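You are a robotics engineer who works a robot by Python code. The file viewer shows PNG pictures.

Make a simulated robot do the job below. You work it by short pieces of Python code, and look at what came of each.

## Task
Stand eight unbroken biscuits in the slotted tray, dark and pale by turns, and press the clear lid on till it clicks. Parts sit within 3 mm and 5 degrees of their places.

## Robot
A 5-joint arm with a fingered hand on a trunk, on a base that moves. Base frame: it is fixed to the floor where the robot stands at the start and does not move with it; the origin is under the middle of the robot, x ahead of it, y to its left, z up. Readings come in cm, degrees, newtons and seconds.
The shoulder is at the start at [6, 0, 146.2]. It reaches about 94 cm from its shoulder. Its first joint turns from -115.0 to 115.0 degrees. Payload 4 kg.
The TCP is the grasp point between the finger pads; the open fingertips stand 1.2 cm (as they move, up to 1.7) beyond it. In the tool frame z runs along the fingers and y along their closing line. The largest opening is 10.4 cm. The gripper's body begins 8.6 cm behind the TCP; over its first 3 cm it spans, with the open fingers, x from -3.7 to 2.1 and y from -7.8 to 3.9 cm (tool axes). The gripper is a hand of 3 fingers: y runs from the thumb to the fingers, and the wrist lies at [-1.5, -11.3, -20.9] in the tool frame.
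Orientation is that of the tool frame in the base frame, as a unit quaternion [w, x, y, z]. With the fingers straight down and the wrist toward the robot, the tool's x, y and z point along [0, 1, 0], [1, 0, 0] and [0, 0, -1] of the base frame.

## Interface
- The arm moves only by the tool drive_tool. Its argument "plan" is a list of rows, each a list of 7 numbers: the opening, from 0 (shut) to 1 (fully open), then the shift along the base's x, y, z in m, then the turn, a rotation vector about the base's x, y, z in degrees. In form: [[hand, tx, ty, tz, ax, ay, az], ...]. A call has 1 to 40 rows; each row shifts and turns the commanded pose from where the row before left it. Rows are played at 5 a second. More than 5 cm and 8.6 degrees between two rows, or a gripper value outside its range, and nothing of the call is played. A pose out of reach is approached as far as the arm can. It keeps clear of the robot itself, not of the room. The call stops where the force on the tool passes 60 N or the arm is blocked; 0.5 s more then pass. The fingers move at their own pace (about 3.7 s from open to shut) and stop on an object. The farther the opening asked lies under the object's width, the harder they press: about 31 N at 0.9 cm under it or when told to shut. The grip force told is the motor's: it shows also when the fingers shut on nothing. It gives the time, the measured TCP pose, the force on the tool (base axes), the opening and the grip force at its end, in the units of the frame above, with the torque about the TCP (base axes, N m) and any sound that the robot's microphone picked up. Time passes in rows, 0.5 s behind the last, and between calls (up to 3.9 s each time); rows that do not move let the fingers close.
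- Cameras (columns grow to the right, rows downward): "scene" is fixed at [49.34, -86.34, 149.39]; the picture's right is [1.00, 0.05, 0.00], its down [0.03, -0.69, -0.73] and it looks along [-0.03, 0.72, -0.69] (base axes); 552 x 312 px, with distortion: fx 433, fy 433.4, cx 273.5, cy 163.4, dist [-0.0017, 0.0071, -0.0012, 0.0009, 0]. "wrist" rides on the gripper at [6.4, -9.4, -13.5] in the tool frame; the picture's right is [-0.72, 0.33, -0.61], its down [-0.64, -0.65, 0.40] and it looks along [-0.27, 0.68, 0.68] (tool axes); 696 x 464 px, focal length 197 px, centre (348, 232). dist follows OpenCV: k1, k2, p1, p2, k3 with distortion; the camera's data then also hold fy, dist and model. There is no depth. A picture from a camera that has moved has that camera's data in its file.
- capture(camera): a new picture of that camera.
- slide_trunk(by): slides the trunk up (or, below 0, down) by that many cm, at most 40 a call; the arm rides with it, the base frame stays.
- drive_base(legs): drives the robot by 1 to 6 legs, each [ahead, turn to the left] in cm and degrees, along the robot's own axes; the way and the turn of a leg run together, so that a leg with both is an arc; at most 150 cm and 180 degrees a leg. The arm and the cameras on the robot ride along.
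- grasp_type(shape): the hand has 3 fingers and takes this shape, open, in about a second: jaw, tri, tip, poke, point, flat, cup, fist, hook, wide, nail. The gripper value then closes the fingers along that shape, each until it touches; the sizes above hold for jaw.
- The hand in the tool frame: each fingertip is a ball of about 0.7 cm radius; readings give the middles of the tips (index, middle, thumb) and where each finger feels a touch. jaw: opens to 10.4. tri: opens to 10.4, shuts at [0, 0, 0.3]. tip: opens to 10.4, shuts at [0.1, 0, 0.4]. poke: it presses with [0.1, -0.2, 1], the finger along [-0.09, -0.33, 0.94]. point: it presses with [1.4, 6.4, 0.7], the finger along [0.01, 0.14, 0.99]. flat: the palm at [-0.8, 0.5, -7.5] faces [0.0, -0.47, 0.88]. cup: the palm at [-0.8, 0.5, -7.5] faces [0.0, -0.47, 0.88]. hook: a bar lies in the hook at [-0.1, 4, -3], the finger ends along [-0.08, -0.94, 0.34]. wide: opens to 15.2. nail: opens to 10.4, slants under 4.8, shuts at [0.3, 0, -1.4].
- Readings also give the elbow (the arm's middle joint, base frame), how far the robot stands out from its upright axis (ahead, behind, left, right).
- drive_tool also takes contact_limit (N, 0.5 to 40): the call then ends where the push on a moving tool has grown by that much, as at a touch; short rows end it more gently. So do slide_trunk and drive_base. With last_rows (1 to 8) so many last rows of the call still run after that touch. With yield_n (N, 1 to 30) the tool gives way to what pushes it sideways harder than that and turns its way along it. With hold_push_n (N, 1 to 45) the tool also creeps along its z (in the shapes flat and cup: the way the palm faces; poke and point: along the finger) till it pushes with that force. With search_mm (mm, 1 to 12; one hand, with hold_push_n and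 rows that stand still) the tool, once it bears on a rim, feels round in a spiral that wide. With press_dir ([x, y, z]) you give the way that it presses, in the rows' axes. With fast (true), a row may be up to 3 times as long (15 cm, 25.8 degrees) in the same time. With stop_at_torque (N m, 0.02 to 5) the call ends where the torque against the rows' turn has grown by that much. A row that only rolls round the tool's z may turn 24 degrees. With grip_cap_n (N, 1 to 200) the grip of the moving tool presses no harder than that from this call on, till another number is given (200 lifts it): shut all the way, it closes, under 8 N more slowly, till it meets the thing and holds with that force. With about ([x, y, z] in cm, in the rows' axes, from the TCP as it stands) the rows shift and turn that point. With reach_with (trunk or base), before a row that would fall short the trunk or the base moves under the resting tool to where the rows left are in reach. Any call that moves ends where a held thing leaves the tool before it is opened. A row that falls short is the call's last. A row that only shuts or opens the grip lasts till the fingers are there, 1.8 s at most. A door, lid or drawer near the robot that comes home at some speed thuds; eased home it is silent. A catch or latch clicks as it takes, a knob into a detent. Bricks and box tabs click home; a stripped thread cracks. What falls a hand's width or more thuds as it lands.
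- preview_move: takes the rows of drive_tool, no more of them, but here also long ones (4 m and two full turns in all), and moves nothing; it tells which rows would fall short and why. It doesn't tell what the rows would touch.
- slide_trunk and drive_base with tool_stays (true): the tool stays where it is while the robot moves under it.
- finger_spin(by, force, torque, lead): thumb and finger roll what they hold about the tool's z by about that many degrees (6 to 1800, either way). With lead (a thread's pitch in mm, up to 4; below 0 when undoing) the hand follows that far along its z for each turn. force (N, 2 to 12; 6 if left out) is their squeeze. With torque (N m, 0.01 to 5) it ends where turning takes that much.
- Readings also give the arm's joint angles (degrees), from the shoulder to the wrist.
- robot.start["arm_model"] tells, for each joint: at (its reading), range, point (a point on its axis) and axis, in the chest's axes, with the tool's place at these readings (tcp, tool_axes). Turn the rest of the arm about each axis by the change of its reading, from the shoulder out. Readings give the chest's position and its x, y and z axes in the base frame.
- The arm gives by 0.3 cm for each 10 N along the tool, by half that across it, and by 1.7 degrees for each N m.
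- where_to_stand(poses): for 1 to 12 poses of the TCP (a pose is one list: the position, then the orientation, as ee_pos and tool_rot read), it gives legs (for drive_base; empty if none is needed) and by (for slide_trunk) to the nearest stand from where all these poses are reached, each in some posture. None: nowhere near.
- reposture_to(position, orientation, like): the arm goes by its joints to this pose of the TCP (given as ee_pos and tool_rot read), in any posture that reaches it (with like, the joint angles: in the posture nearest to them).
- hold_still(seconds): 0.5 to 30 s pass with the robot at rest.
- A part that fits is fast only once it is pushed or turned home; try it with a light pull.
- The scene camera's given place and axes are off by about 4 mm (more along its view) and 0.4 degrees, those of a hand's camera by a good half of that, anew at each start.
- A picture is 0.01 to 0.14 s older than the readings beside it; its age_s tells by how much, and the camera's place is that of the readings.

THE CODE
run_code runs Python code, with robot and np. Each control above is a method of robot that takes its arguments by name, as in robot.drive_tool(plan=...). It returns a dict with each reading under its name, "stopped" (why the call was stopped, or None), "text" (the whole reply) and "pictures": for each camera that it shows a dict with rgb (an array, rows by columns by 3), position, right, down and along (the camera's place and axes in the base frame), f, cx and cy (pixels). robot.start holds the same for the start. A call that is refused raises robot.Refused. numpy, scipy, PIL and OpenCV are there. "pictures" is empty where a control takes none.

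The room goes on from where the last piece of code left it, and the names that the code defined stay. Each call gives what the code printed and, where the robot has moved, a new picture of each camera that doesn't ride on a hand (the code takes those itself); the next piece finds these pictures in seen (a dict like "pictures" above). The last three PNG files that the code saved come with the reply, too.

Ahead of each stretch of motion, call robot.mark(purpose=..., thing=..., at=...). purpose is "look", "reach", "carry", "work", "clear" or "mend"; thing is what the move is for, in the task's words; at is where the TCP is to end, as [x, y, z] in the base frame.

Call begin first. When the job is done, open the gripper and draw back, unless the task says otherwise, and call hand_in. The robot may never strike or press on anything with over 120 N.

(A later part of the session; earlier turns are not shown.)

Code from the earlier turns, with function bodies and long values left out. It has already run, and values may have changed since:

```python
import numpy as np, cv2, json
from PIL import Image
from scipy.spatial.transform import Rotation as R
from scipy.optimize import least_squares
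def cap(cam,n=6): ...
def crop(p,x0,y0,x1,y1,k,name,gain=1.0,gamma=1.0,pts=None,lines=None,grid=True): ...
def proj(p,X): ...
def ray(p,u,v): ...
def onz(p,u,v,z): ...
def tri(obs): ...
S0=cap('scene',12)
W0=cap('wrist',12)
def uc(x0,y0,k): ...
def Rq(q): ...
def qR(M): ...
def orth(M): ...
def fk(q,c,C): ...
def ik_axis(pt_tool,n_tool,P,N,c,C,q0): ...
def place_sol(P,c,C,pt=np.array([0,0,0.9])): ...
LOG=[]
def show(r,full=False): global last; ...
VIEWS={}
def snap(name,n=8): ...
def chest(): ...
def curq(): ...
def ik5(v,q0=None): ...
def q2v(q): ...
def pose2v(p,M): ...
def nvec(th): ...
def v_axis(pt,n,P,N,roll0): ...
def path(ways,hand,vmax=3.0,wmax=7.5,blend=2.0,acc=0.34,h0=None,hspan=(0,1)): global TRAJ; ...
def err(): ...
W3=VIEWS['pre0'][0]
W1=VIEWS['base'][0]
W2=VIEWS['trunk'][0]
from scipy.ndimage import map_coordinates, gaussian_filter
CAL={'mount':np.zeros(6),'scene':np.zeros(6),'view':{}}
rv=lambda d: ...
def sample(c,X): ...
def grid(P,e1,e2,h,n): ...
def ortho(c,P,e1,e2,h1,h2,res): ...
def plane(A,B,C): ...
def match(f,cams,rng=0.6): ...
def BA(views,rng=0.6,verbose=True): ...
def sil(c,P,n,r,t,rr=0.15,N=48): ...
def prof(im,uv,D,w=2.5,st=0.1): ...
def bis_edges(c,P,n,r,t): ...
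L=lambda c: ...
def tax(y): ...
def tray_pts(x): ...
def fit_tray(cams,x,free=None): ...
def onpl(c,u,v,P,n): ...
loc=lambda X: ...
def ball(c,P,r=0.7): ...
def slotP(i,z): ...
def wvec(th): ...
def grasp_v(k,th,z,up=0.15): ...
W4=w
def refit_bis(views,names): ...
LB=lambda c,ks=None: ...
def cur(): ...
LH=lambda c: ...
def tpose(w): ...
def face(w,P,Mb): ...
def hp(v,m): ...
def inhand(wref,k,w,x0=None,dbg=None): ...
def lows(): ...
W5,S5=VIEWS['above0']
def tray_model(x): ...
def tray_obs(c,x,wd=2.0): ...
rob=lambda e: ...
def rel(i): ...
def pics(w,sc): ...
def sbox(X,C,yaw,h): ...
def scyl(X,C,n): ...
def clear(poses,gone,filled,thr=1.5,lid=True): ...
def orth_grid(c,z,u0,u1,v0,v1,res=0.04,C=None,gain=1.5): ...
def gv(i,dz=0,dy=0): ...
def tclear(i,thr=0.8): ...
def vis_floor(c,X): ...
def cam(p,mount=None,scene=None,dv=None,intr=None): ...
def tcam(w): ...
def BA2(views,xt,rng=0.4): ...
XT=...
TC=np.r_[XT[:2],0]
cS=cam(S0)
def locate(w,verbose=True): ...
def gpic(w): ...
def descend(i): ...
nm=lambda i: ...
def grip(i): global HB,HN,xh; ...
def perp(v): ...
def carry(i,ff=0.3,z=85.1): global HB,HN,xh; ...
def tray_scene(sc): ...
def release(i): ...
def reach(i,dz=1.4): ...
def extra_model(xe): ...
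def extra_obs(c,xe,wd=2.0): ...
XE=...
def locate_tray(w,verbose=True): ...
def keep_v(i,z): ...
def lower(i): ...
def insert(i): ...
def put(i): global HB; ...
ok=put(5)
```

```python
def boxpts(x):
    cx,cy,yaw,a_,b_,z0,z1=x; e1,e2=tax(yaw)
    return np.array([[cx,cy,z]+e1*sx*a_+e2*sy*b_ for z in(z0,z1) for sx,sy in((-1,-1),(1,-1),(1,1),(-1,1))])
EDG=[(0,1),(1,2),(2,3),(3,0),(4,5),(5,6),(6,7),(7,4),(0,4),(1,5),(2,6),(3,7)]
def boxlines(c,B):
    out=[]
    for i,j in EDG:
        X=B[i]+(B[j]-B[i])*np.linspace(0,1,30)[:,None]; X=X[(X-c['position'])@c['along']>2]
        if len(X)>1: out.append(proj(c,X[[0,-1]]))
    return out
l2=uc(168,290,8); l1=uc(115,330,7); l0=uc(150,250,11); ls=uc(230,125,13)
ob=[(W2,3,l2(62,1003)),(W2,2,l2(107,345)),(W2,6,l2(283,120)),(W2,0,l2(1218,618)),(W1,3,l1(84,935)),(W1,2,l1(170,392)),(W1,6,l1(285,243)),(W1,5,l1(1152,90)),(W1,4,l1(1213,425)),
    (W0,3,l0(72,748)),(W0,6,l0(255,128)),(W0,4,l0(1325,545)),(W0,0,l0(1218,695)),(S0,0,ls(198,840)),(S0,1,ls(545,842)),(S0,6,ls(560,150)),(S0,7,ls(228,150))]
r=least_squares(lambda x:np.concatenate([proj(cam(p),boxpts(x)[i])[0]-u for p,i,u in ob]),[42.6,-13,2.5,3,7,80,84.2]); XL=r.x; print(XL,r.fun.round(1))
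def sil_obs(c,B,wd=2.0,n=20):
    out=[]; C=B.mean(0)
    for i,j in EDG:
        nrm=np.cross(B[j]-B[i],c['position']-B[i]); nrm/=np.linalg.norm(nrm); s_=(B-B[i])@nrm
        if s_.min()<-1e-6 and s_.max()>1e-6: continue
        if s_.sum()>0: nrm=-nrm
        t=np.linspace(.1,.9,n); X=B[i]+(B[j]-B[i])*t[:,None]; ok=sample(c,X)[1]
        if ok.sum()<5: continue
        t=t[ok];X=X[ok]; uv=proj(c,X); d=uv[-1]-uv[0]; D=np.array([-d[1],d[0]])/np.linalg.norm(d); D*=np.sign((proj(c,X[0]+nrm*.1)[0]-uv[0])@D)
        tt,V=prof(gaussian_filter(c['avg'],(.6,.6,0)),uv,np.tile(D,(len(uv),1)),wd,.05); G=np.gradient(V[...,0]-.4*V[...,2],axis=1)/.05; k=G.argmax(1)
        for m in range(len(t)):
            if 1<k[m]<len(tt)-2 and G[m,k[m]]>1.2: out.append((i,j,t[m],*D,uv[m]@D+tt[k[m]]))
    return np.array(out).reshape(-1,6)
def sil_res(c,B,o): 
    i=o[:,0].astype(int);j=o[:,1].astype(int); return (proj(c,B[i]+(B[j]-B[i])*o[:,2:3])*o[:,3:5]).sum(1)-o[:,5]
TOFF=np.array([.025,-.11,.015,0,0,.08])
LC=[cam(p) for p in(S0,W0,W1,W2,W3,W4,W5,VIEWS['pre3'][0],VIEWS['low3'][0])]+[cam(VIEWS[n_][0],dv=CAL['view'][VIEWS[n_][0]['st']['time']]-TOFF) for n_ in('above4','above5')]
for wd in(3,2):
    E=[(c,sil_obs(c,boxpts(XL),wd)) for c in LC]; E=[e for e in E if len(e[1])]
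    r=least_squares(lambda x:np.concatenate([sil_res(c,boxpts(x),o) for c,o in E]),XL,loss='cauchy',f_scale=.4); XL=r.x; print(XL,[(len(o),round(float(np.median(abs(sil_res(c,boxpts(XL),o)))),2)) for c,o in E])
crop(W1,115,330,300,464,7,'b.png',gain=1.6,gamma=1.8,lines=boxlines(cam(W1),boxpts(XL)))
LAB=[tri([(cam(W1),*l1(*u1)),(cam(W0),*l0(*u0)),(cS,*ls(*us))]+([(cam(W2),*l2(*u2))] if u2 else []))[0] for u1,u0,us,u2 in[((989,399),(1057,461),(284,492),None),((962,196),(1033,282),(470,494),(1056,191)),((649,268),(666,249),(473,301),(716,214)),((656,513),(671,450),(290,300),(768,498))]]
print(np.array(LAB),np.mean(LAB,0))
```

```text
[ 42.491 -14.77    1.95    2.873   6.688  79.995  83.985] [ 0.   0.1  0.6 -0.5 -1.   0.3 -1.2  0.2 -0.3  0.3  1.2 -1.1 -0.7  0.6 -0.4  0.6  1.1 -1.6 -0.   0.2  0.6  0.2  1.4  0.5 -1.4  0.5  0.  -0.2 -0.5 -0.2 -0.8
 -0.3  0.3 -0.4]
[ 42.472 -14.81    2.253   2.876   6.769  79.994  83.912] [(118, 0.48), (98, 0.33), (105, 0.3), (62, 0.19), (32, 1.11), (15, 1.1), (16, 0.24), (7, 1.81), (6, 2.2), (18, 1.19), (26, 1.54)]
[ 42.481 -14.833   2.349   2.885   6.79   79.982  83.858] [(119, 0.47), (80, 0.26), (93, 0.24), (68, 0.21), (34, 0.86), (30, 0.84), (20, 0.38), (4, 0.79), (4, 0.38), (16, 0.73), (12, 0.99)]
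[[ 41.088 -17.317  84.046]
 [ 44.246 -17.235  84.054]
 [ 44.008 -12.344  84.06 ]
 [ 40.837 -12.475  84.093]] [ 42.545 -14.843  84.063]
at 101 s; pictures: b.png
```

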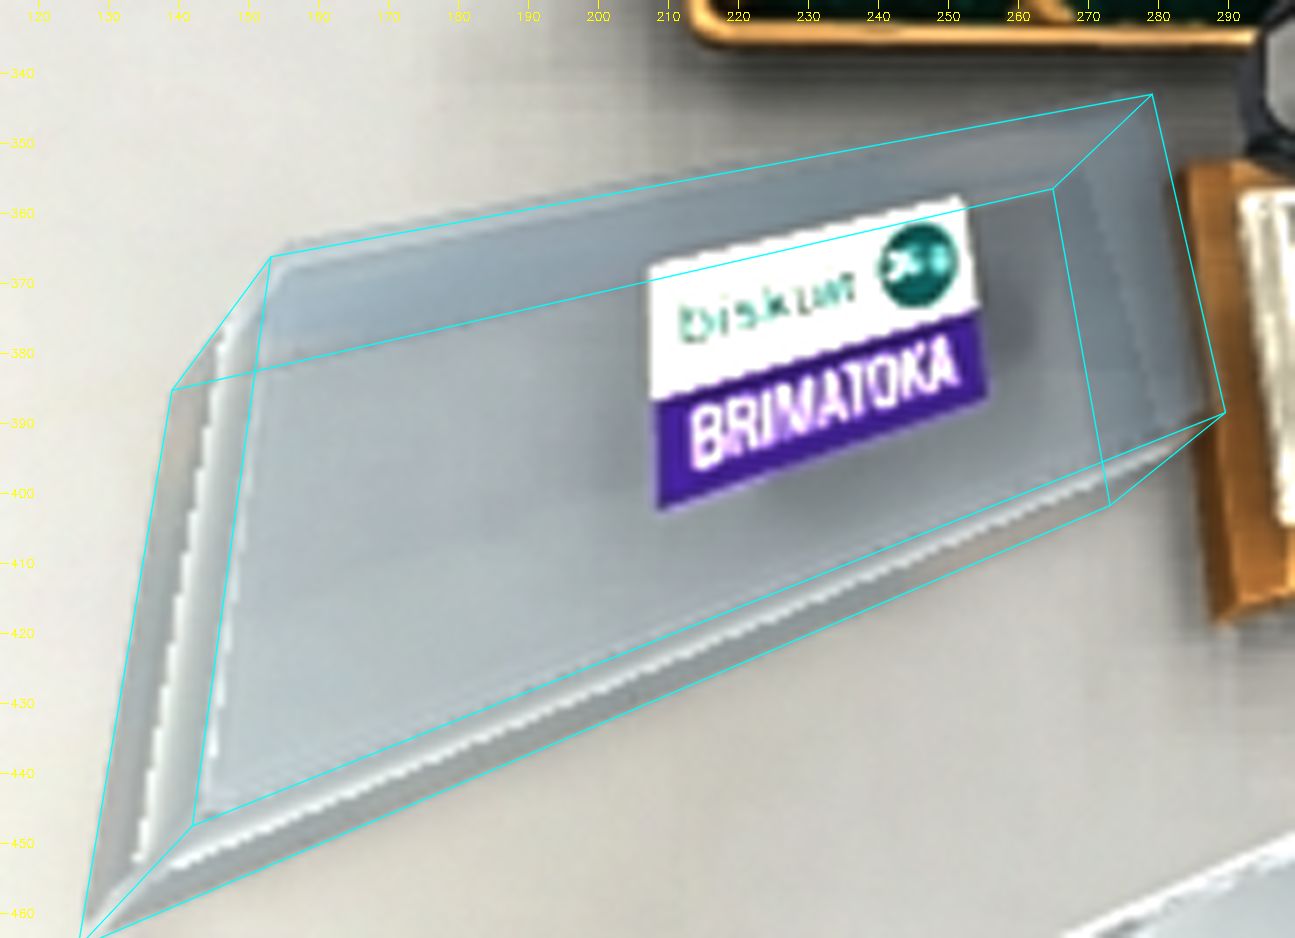

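```python
LIDC=np.array([42.52,-14.84,84.05])
def locate_tray(w,verbose=True):
    CAL['view'].pop(w['st']['time'],None); locate(w,False); d0=CAL['view'].get(w['st']['time'],np.zeros(6))+TOFF
    d=d0.copy(); P=tray_model(XT)[0]; PE=extra_model(XE)[0]
    for wd in(2.5,2.0):
        c=cam(w,dv=d); I,D,O=tray_obs(c,XT,wd); I2,D2,O2=extra_obs(c,XE,wd); Q=np.r_[P[I],PE[I2]]; D=np.r_[D,D2]; O=np.r_[O,O2]
        r=least_squares(lambda d:np.r_[rob(((proj(cam(w,dv=d),Q)*D).sum(1)-O)/.3),(d-d0)/np.r_[.05,.05,.025,.05,.05,.15]],d); d=r.x
    CAL['view'][w['st']['time']]=d
    if verbose: print('tray-locate',len(I),len(I2),d,'vs world',d-d0,'res %.2f'%(np.median(abs(r.fun))*.3))
release(5); reach(6); descend(6)
```

```text
{'stopped': None, 'time': 103.1, 'ee_pos': [40.87, -27.85, 87.26], 'tool_rot': [0.244, 0.689, 0.631, -0.261], 'force': [0.6, 0.6, 0.1], 'opening': 5.48, 'finger_force': 0.1, 'fingertips': [[0.02, 3.37, 0.36], [-0.89, -0.43, -4.69], [-0.03, -3.51, 0.28]]} []
clear {} rows 16
{'stopped': None, 'time': 106.7, 'ee_pos': [58.07, -20.22, 82.85], 'tool_rot': [-0.052, 0.897, 0.11, 0.425], 'force': [0.5, -0.1, 0.0], 'opening': 5.48, 'finger_force': 0.0, 'fingertips': [[0.02, 3.37, 0.36], [-0.89, -0.43, -4.69], [-0.03, -3.51, 0.28]]} []
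  off [ 0.229 -0.253 -0.132] [-0.007 -0.024 -0.123] trunk [-87.7, 11.3] tilt [0.0001, -0.0165, 0.9999]
locate 38 [ 0.029 -0.036  0.084 -0.041 -0.043 -0.012] res 0.04
  true off [ 0.259 -0.288 -0.047]
{'stopped': None, 'time': 108.3, 'ee_pos': [57.92, -19.88, 81.57], 'tool_rot': [-0.053, 0.897, 0.111, 0.425], 'force': [0.3, 0.1, -0.1], 'opening': 5.47, 'finger_force': 0.1, 'fingertips': [[0.02, 3.37, 0.36], [-0.89, -0.43, -4.69], [-0.03, -3.51, 0.28]]} []
locate 41 [-0.125 -0.074 -0.014 -0.067  0.008  0.018] res 0.05
  true off [-0.046  0.013 -0.026]
at 108 s; pictures: scene, t.png, a.png
```

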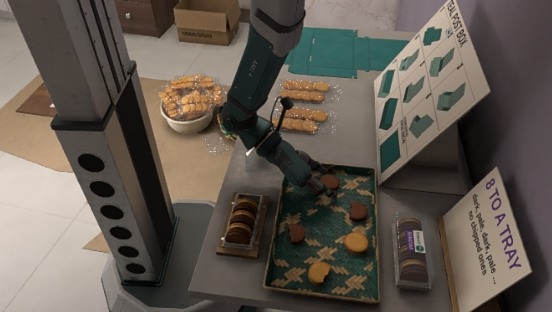

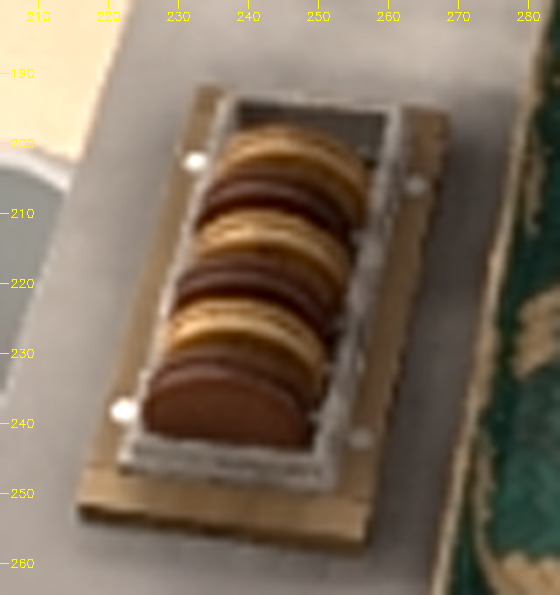

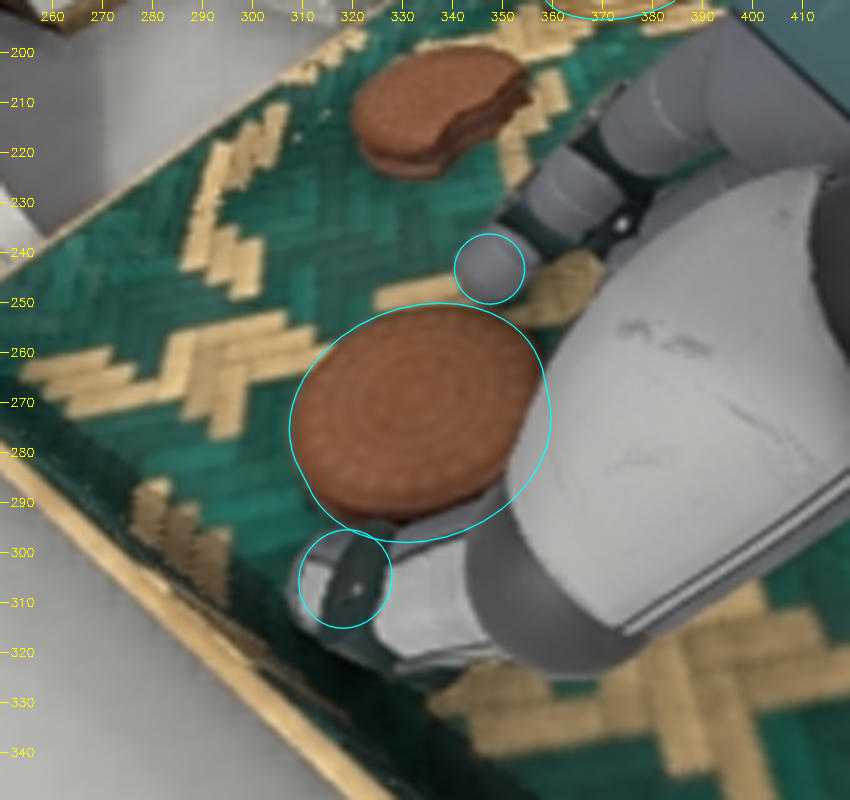

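```python
ok=put(6); print(ok)
```

```text
{'stopped': None, 'time': 109.8, 'ee_pos': [57.92, -19.92, 81.58], 'tool_rot': [-0.053, 0.897, 0.111, 0.425], 'force': [0.4, -0.2, 0.7], 'opening': 4.02, 'finger_force': 5.3, 'fingertips': [[0.03, 2.72, 0.39], [-0.93, -0.42, -5.45], [0.07, -2.88, 0.28]]} [('mean force', [0.04, 0.01, 0.5]), ('touch', [[-0.11, 2.3, 0.58], None, [0.09, -2.37, 0.38]])]
locate 41 [-0.124 -0.068 -0.013 -0.103  0.011  0.01 ] res 0.04
inhand d [ 0.037 -0.104  0.066 -0.047 -0.312 -0.194] sd [0.01  0.013 0.017 0.168 0.184 0.127] ncc 0.93 
   P [-0.132 -0.13   0.653] n [ 0.777  0.001 -0.629] theta 39.0
clear {'rimy1': (0.66, 1)} rows 18
biscuit clear 0.5121772810639376 2.2600103262660114
{'stopped': None, 'time': 113.9, 'ee_pos': [41.1, -26.95, 85.71], 'tool_rot': [0.228, 0.699, 0.633, -0.244], 'force': [-0.1, -0.7, 0.2], 'opening': 4.11, 'finger_force': 5.9, 'fingertips': [[0.03, 2.72, 0.39], [-0.89, -0.2, -5.78], [0.1, -2.86, 0.27]]} [('touch', [[0.05, 2.21, 0.51], None, [0.11, -2.3, 0.33]])]
  off [-0.085  0.025 -0.016] [0.024 0.165 0.153] trunk [-87.7, 11.3] tilt [0.0, -0.0165, 0.9999]
tray-locate 23 34 [-0.077 -0.003 -0.02  -0.039  0.068 -0.031] vs world [-0.025  0.019  0.013  0.005 -0.014 -0.087] res 0.10
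  perp off -0.10039444454234459
inhand d [-0.043 -0.034  0.033  0.554  0.516  0.284] sd [0.015 0.019 0.026 0.269 0.32  0.214] ncc 0.88 
   P [-0.106 -0.059  0.735] n [ 0.768 -0.009 -0.641] theta 39.8
biscuit rel slot [-0.164  0.006 85.265] yaw 0.1 lean -0.0 y tilt 0.5
biscuit rel slot [-0.14  -0.005 85.238] yaw 0.1 lean -0.0 y tilt 0.5
{'stopped': None, 'time': 114.5, 'ee_pos': [41.06, -27.03, 84.94], 'tool_rot': [0.228, 0.699, 0.632, -0.244], 'force': [0.2, -0.1, 1.3], 'opening': 4.11, 'finger_force': 6.0, 'fingertips': [[0.03, 2.72, 0.39], [-0.89, -0.2, -5.78], [0.1, -2.86, 0.27]]} [('touch', [[0.16, 2.25, 0.5], None, [0.07, -2.32, 0.33]])]
tray-locate 23 29 [ 0.056  0.008 -0.029 -0.019  0.03   0.037] vs world [-0.019  0.007 -0.001  0.005 -0.007 -0.026] res 0.08
biscuit rel slot [-0.041 -0.064 84.459] yaw 0.1 lean -0.0 y tilt 0.6
biscuit rel slot [-0.041 -0.064 84.459] yaw 0.1 lean -0.0 y tilt 0.6
{'stopped': None, 'time': 116.3, 'ee_pos': [41.17, -26.87, 83.07], 'tool_rot': [0.228, 0.699, 0.633, -0.244], 'force': [-0.5, 0.0, 2.3], 'opening': 4.11, 'finger_force': 6.1, 'fingertips': [[0.03, 2.72, 0.39], [-0.89, -0.2, -5.78], [0.02, -2.84, 0.32]]} [('touch', [[0.1, 2.23, 0.5], None, [0.06, -2.4, 0.31]])]
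tray-locate 12 20 [-0.009 -0.114  0.056 -0.03   0.013  0.001] vs world [ 0.024  0.028 -0.009 -0.004 -0.004 -0.037] res 0.10
biscuit rel slot [ 0.001 -0.022 82.674] yaw 0.2 lean -0.0 y tilt 0.6
True
at 116 s; pictures: scene, ab.png
```

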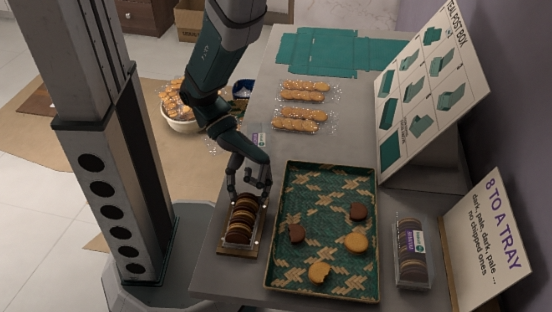

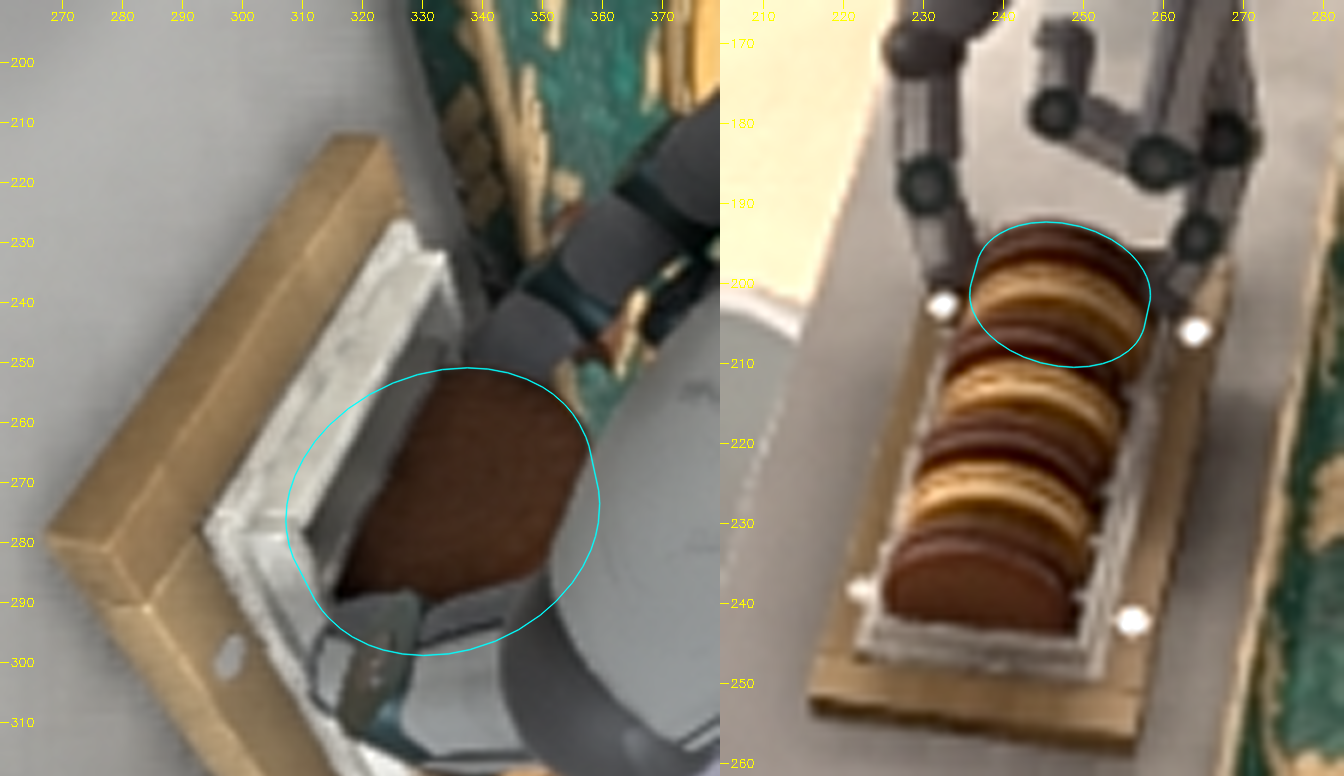

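```python
release(6); reach(7); descend(7)
```

```text
{'stopped': None, 'time': 118.3, 'ee_pos': [41.08, -26.27, 87.13], 'tool_rot': [0.23, 0.696, 0.636, -0.243], 'force': [-0.3, -0.3, -0.1], 'opening': 5.44, 'finger_force': 0.0, 'fingertips': [[-0.09, 3.47, 0.42], [-0.91, -0.28, -4.65], [0.05, -3.63, 0.28]]} []
clear {} rows 17
{'stopped': None, 'time': 122.1, 'ee_pos': [62.6, -35.62, 82.84], 'tool_rot': [-0.007, 0.893, 0.01, 0.45], 'force': [-0.3, 0.3, 0.9], 'opening': 5.44, 'finger_force': 0.0, 'fingertips': [[-0.09, 3.47, 0.42], [-0.91, -0.28, -4.65], [0.05, -3.63, 0.28]]} []
  off [ 0.371  0.082 -0.112] [0.2   0.037 0.24 ] trunk [-87.7, 11.3] tilt [0.0001, -0.0166, 0.9999]
locate 14 [-0.081 -0.018  0.056 -0.035  0.029  0.006] res 0.06
  true off [ 0.29   0.064 -0.057]
{'stopped': None, 'time': 123.6, 'ee_pos': [62.2, -35.66, 81.52], 'tool_rot': [-0.006, 0.893, 0.007, 0.449], 'force': [0.8, -0.1, 0.8], 'opening': 5.44, 'finger_force': 0.0, 'fingertips': [[-0.09, 3.47, 0.42], [-0.91, -0.28, -4.65], [0.05, -3.63, 0.28]]} []
locate 15 [-0.069 -0.009  0.036 -0.036  0.011  0.028] res 0.05
  true off [-0.098  0.033  0.004]
at 124 s; pictures: scene, t.png, a.png
```

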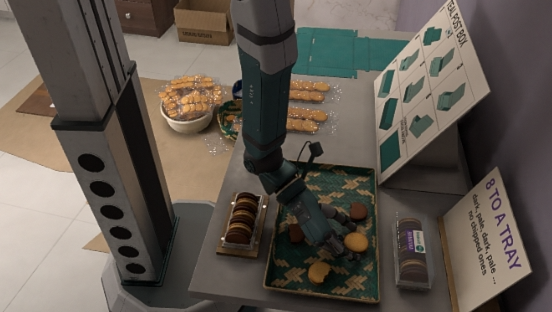

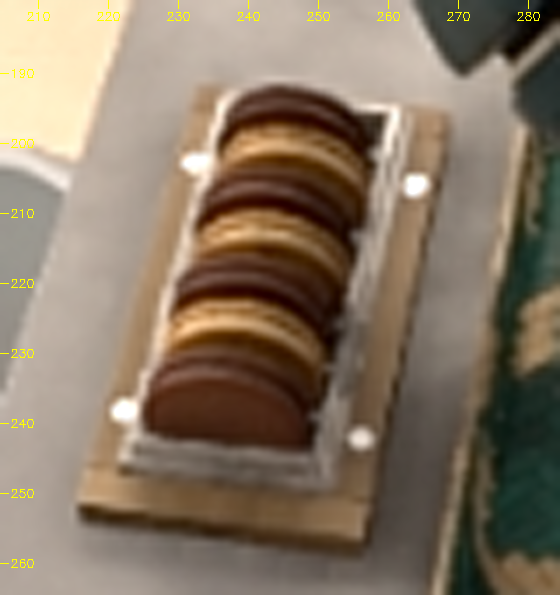

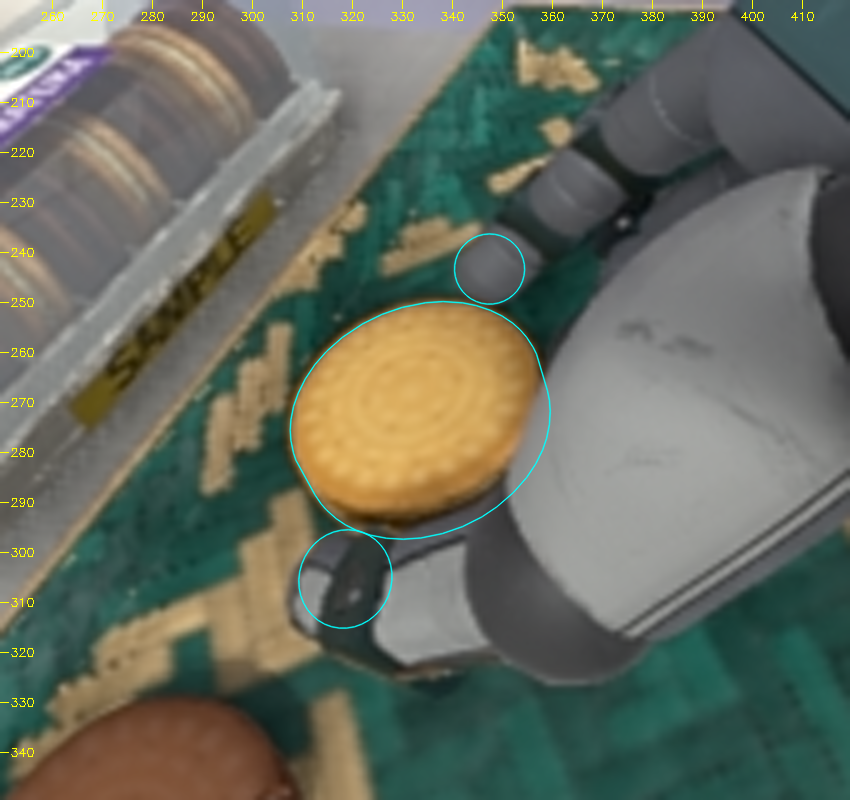

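```python
ok=put(7); print(ok)
```

```text
{'stopped': None, 'time': 125.1, 'ee_pos': [62.21, -35.68, 81.53], 'tool_rot': [-0.006, 0.893, 0.007, 0.449], 'force': [0.4, -0.8, 0.1], 'opening': 4.05, 'finger_force': 6.3, 'fingertips': [[0.04, 2.7, 0.35], [-0.83, -0.4, -5.31], [-0.03, -2.89, 0.32]]} [('mean force', [-0.08, -0.12, 0.37]), ('touch', [[0.08, 2.25, 0.46], None, [-0.01, -2.44, 0.3]])]
locate 15 [-0.075 -0.011  0.032 -0.033  0.019  0.026] res 0.05
inhand d [-0.006 -0.127  0.022 -0.354 -0.106  0.648] sd [0.012 0.014 0.019 0.182 0.213 0.145] ncc 0.92 
   P [-0.134 -0.09   0.758] n [ 0.804  0.002 -0.595] theta 36.5
clear {} rows 19
biscuit clear 0.3448089887308032 3.133749186611568
{'stopped': None, 'time': 129.3, 'ee_pos': [41.18, -25.38, 85.89], 'tool_rot': [0.216, 0.703, 0.638, -0.228], 'force': [-0.1, -0.8, -0.5], 'opening': 4.02, 'finger_force': 6.0, 'fingertips': [[0.04, 2.7, 0.35], [-0.74, -0.2, -5.88], [-0.03, -2.89, 0.32]]} [('touch', [[0.01, 2.13, 0.5], None, [0.0, -2.41, 0.26]])]
  off [-0.122 -0.039  0.059] [-0.039  0.504  0.251] trunk [-87.7, 11.3] tilt [0.0, -0.0165, 0.9999]
tray-locate 18 27 [ 0.009 -0.087 -0.067  0.02   0.056 -0.029] vs world [-0.027  0.039  0.007 -0.002 -0.008 -0.023] res 0.10
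  perp off -0.16860374283541452
inhand d [-0.032 -0.112 -0.006  0.056  0.311  0.763] sd [0.015 0.018 0.024 0.244 0.259 0.168] ncc 0.90 
   P [-0.141 -0.076  0.796] n [ 0.799 -0.005 -0.601] theta 36.9
biscuit rel slot [-0.102 -0.137 85.293] yaw 0.2 lean -0.1 y tilt 0.7
biscuit rel slot [-0.097 -0.147 85.284] yaw 0.2 lean -0.1 y tilt 0.7
{'stopped': None, 'time': 130.1, 'ee_pos': [41.33, -25.33, 84.91], 'tool_rot': [0.215, 0.704, 0.638, -0.226], 'force': [-0.1, -0.7, 0.7], 'opening': 4.02, 'finger_force': 5.7, 'fingertips': [[0.04, 2.7, 0.35], [-0.74, -0.2, -5.88], [-0.03, -2.89, 0.32]]} [('touch', [[0.16, 2.21, 0.48], None, [-0.02, -2.5, 0.24]])]
tray-locate 12 22 [-0.036 -0.136 -0.003 -0.067  0.05   0.046] vs world [-0.022  0.008  0.     0.001 -0.009 -0.022] res 0.06
biscuit rel slot [ 0.008 -0.134 84.366] yaw 0.2 lean 0.1 y tilt 0.8
biscuit rel slot [ 0.008 -0.134 84.366] yaw 0.2 lean 0.1 y tilt 0.8
{'stopped': None, 'time': 131.7, 'ee_pos': [41.31, -25.19, 83.33], 'tool_rot': [0.215, 0.703, 0.639, -0.226], 'force': [-0.6, -0.8, 0.6], 'opening': 4.01, 'finger_force': 6.2, 'fingertips': [[0.04, 2.7, 0.35], [-0.74, -0.2, -5.88], [-0.03, -2.89, 0.32]]} [('touch', [[0.14, 2.2, 0.49], None, [-0.01, -2.35, 0.32]])]
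tray-locate 9 18 [-0.036 -0.156 -0.075 -0.035  0.037 -0.089] vs world [ 0.008  0.039  0.009  0.002 -0.006 -0.059] res 0.19
biscuit rel slot [-0.024 -0.016 82.715] yaw 0.3 lean 0.1 y tilt 0.7
True
at 132 s; pictures: scene, ab.png
```

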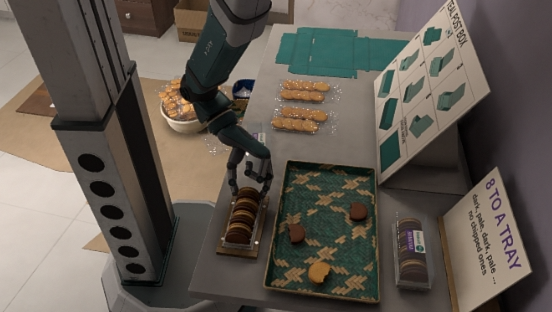

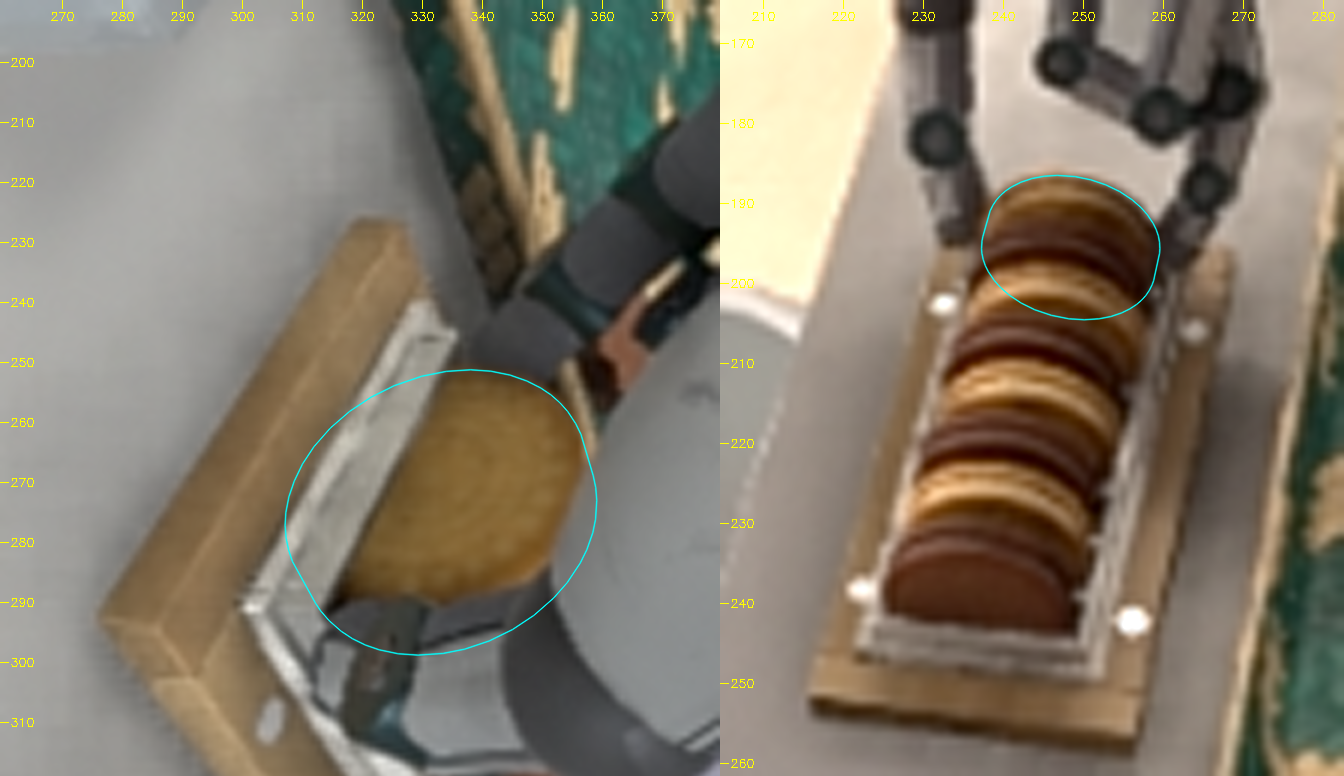

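```python
LY=2.35; LP=np.array([42.52,-14.84,80.0]); LM=rv([0,0,LY])
PTL=np.array([-0.1,-0.08,0.35])
vL=v_axis(PTL,np.array([0,1.,0]),LP+[0,0,2.5],LM[:,0],-35); qL,ML=ik5(vL); print(vL,qL,'theta',np.degrees(np.arccos(-ML[2,2])))
HLP=ML.T@(LP-vL[:3]); HLM=ML.T@LM
def base_for(P,Mw):
    c,C=chest()
    def f(x):
        p,M=fk(x[:5],c+[x[5],0,0],C); return np.r_[p+M@HLP-P,30*R.from_matrix(M@HLM@Mw.T).as_rotvec()]
    r=least_squares(f,np.r_[qL,0]); return r.x,np.linalg.norm(r.fun)
print(base_for(TC-TOFF[:3]+[0,0,81.6],rv([0,0,XT[2]-.05])))
print(robot.start['stands out'],[onz(cS,*u,15) for u in [(66,280),(100,205),(212,218)]])
crop(VIEWS['low7'][0],60,90,330,330,5,'a.png',gain=1.4,gamma=1.0)
crop(VIEWS['low4'][0],0,90,300,420,4,'b.png',gain=1.4,gamma=1.0)
```

```text
[ 42.59  -14.602  82.778 136.311 -38.033] [ 27.138  91.479 129.206 -84.373 -38.033] theta 24.243644746031833
(array([ 35.16 ,  77.916, 103.861, -45.58 , -37.933, -18.702]), np.float64(2.246598799079393e-11))
[42.7, 28.6, 32.6, 32.8] [array([-28.003,  -7.658,  15.   ]), array([-27.706,  27.171,  15.   ]), array([19.294, 22.416, 15.   ])]
at 132 s; pictures: a.png, b.png
```

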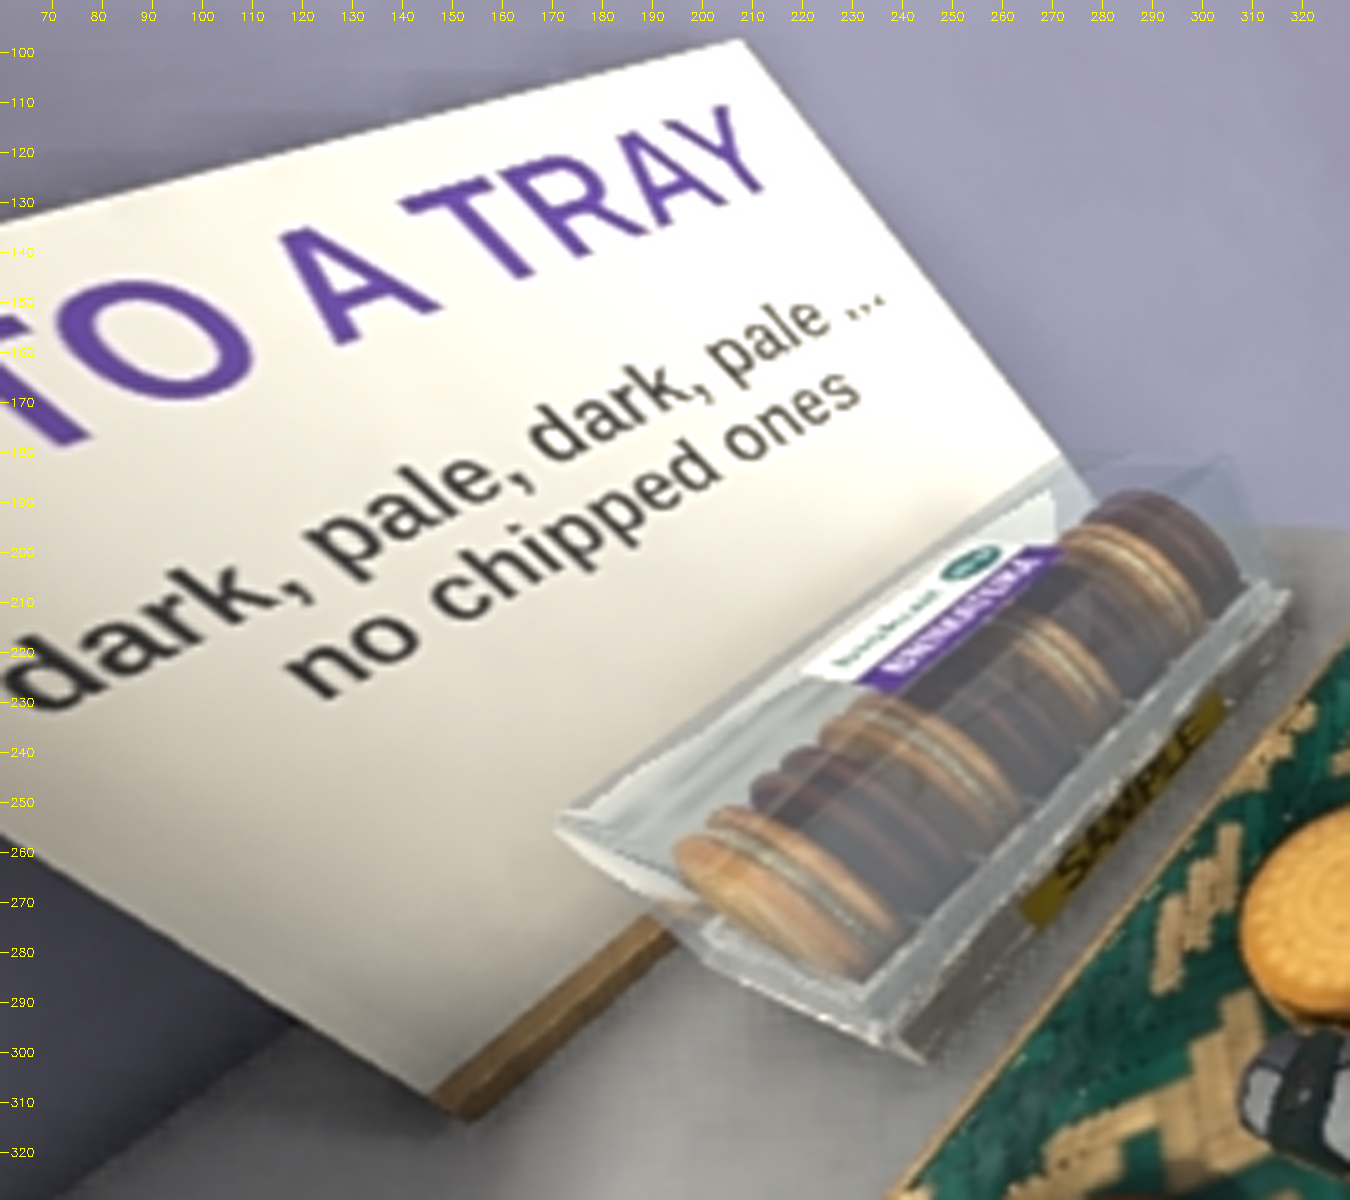

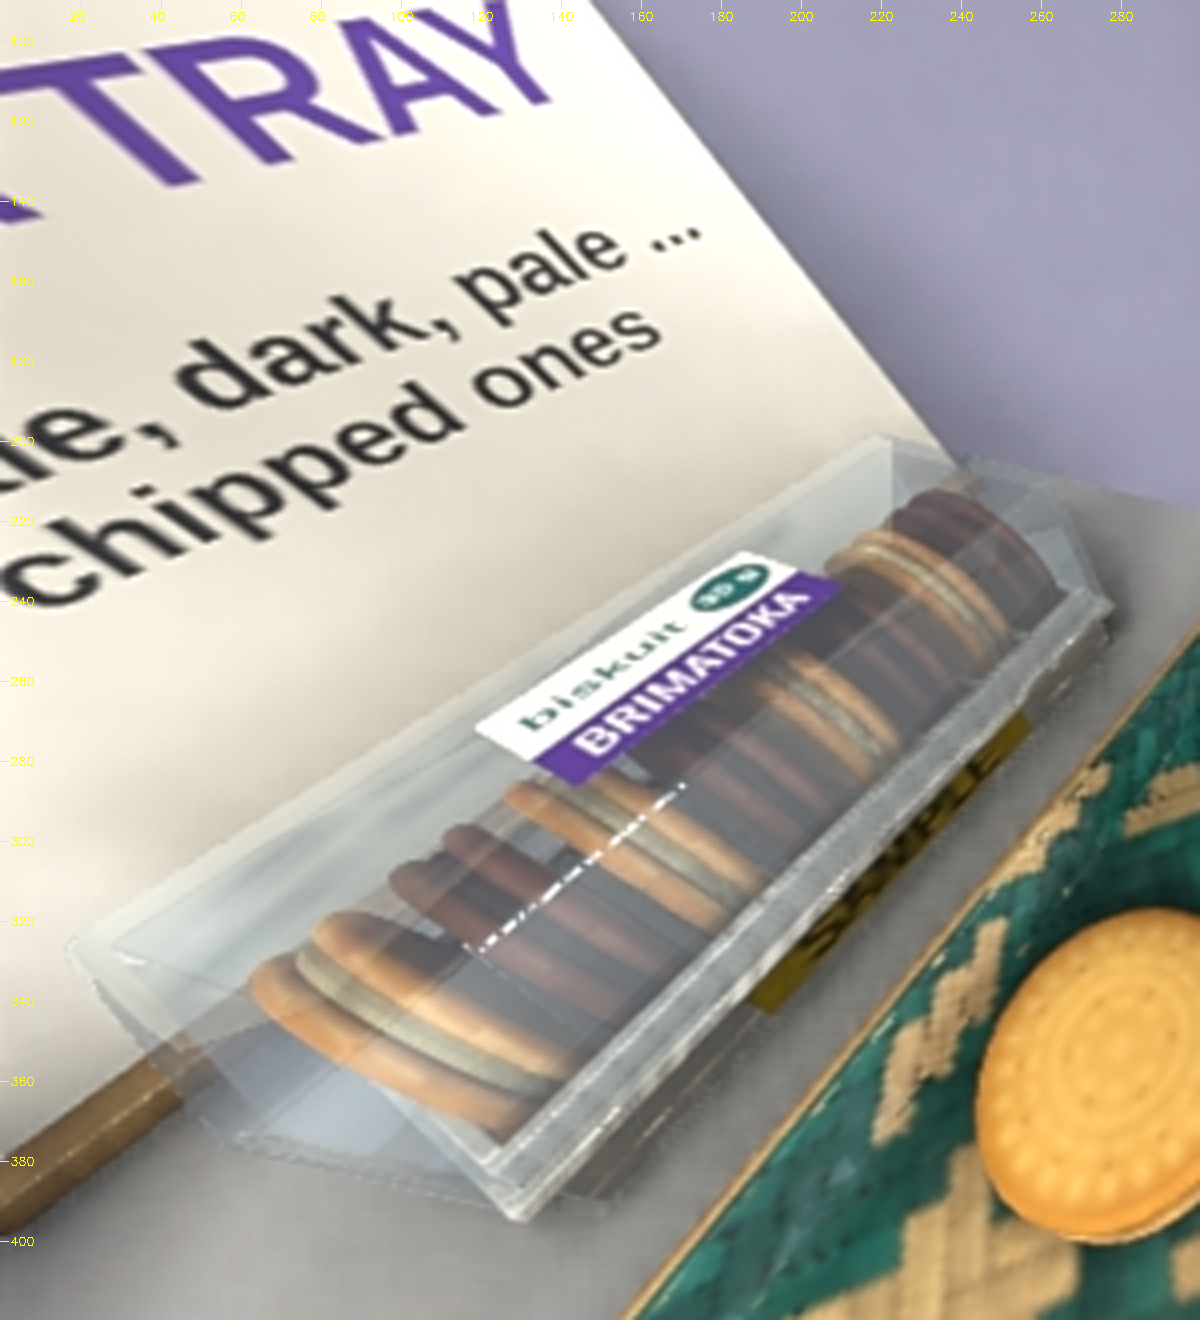

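```python
release(7)
robot.mark(purpose='reach',thing='clear lid',at=[float(x) for x in vL[:3]])
show(robot.grasp_type(shape='jaw'))
OL=0.72
rows=path([vL+[0,-.5,4.6,0,0],vL+[0,0,2.6,0,0]],OL); lows()
show(robot.drive_tool(plan=rows)); err()
w,sc=snap('preL',10); locate(w); print(cur()[0]-vL[:3])
XL=np.array([42.52,-14.84,2.35,2.89,6.79,80,84.0])
crop(w,130,170,470,464,3,'a.png',gain=1.4,gamma=1.3,lines=boxlines(cam(w),boxpts(XL)))
crop(sc,200,110,300,265,7,'b.png',gain=1.7,gamma=.8)
```

```text
{'stopped': None, 'time': 133.7, 'ee_pos': [41.21, -24.79, 87.4], 'tool_rot': [0.217, 0.702, 0.64, -0.223], 'force': [0.2, -0.3, -0.4], 'opening': 5.56, 'finger_force': 0.1, 'fingertips': [[0.02, 3.42, 0.39], [-0.87, -0.39, -4.83], [-0.01, -3.52, 0.33]]} []
{'stopped': None, 'time': 134.6, 'ee_pos': [41.2, -24.8, 87.38], 'tool_rot': [0.217, 0.702, 0.641, -0.224], 'force': [0.1, -0.7, -0.2], 'opening': 9.49, 'finger_force': 0.1, 'fingertips': [[0.67, 5.52, 0.46], [-1.15, 5.22, 0.36], [0.04, -5.87, 0.18]]} []
lowest hand pts [ 85.105  85.104  88.547  88.515  94.739  94.739  92.357  92.722  94.813 105.051] rows 6 q [ 27.062  84.17  132.376 -87.856 -49.575] [ 41.894  87.401 136.471 -84.771 -38.033]
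{'stopped': None, 'time': 135.8, 'ee_pos': [41.87, -20.19, 87.25], 'tool_rot': [0.189, 0.694, 0.669, -0.186], 'force': [-0.4, 0.2, -0.7], 'opening': 7.3, 'finger_force': 0.1, 'fingertips': [[0.62, 4.19, 0.47], [-1.06, 4.31, 0.43], [-0.03, -4.31, 0.28]]} []
  off [-0.72  -5.588  1.872] [-6.508 -0.801 -4.36 ] trunk [-87.7, 11.3] tilt [-0.0001, -0.0168, 0.9999]
locate 38 [ 0.032  0.012 -0.037 -0.05   0.032 -0.   ] res 0.08
[-0.688 -5.576  4.435]
at 136 s; pictures: scene, a.png, b.png
```

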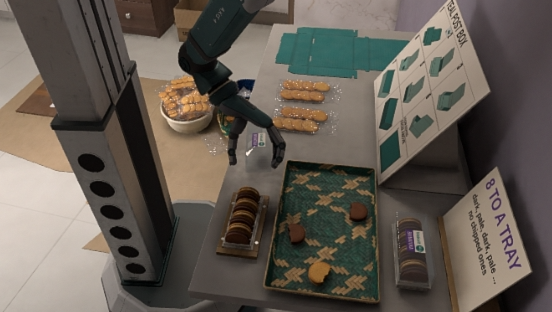

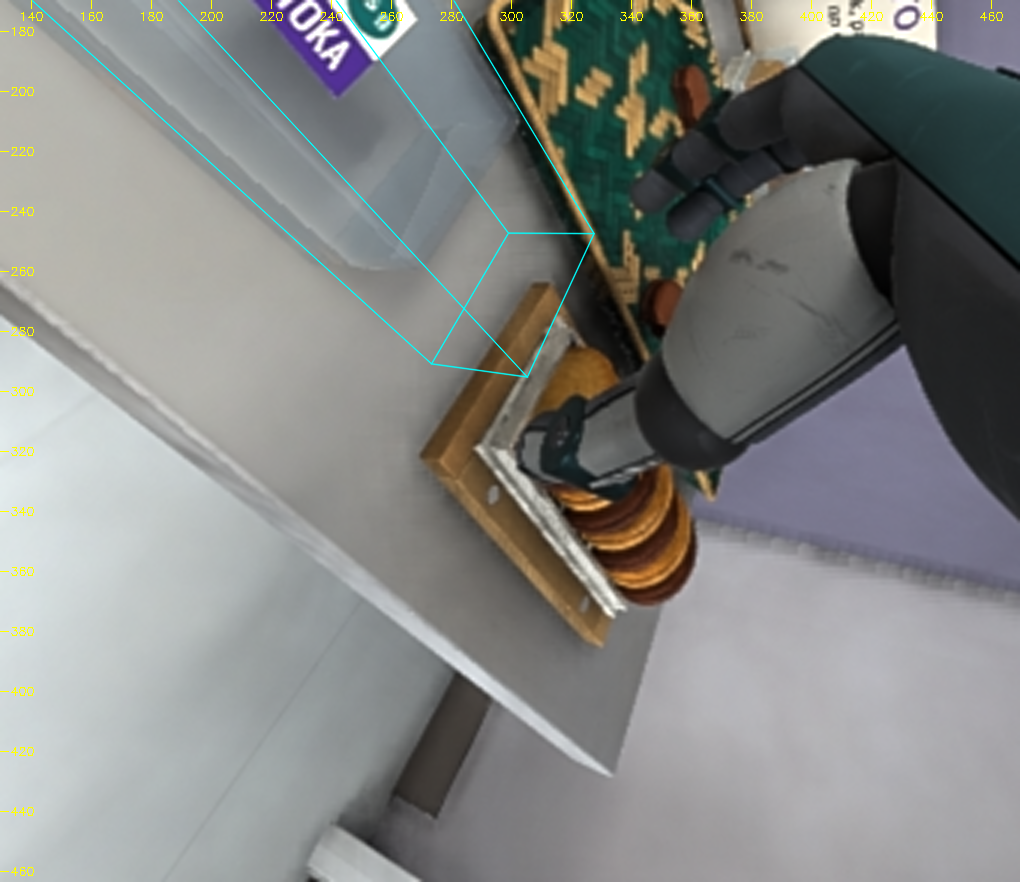

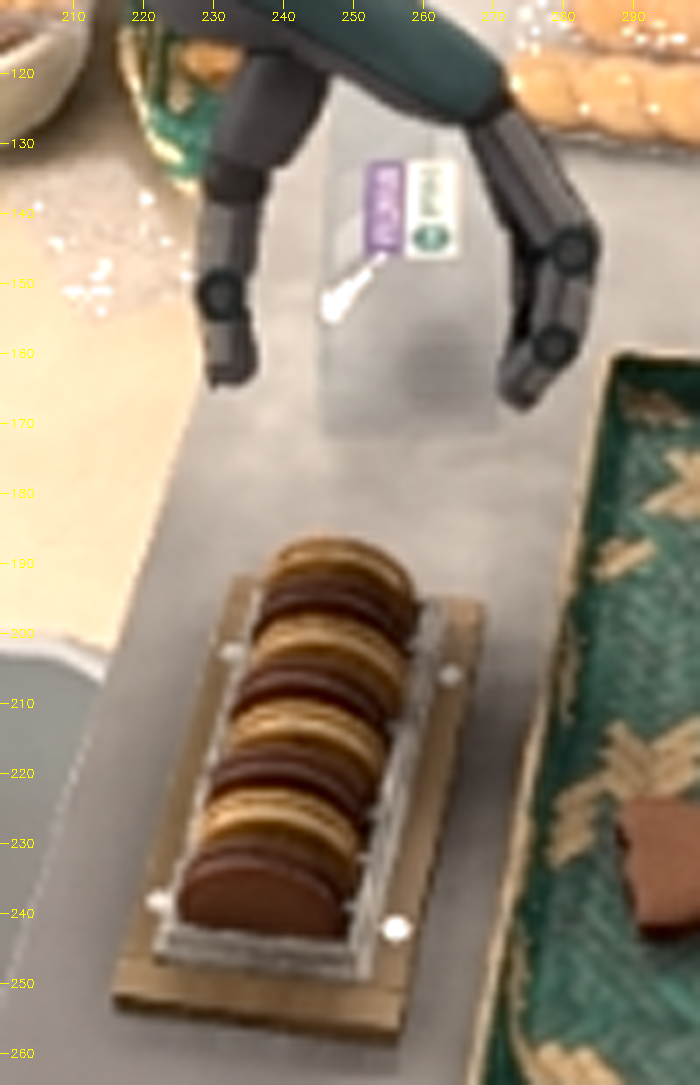

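```python
print(LOG[-1]['text'])
ks=['above2','in2','pre3','low3','grip3','above3','pre4','preL']
ims=[cv2.resize((255*np.clip(VIEWS[k][1]['avg'][95:215,215:315]*1.7/255,0,1)**.8).astype(np.uint8),None,fx=4,fy=4,interpolation=cv2.INTER_CUBIC) for k in ks]
Image.fromarray(np.vstack([np.hstack(ims[:4]),np.hstack(ims[4:])])).save('a.png')
crop(VIEWS['preL'][0],0,0,348,300,4,'b.png',gain=1.4,gamma=1.4)
for l in LOG:
    if 50<l['time']<70: print(l['time'],[k for k in l if k not in LOG[4]])
```

```text
time: 135.8
ee_pos: [41.87, -20.19, 87.25]
tool_rot: [0.189, 0.694, 0.669, -0.186]
force: [-0.4, 0.2, -0.7]
moment: [-0.02, -0.01, 0.01]
opening: 7.3
finger_force: 0.1
shape: jaw
fingertips: [[0.62, 4.19, 0.47], [-1.06, 4.31, 0.43], [-0.03, -4.31, 0.28]]
joint angles: [36.4, 85.0, 0.0, 134.3, 0.0, -87.1, -45.1]
elbow: [46.31, -20.27, 135.51]
out of reach, approached as far as the arm can: row 3 (row 3: the arm can't take that pose from this posture; short by 0.7 cm and 2.0 degrees)
joints allow a turn about the tool's z of: [0.0, 0.0]
trunk travel left (down, up): [-87.7, 11.3]
robot x, y, heading: [12.65, -0.02, -0.1]
stands out: [41.9, 28.6, 32.6, 32.8]
chest position: [12.89, -2.27, 136.61]
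chest axes: [[1.0, 0.0001, 0.0001], [-0.0001, 0.9999, 0.0168], [-0.0001, -0.0168, 0.9999]]
51.0 ['touch']
53.1 ['touch']
55.0 []
58.6 []
60.1 ['touch']
61.6 ['mean force', 'touch']
65.6 ['touch']
66.3 ['touch']
67.5 ['touch', 'stopped in row 3']
68.1 ['touch']
69.6 ['touch']
at 136 s; pictures: a.png, b.png
```

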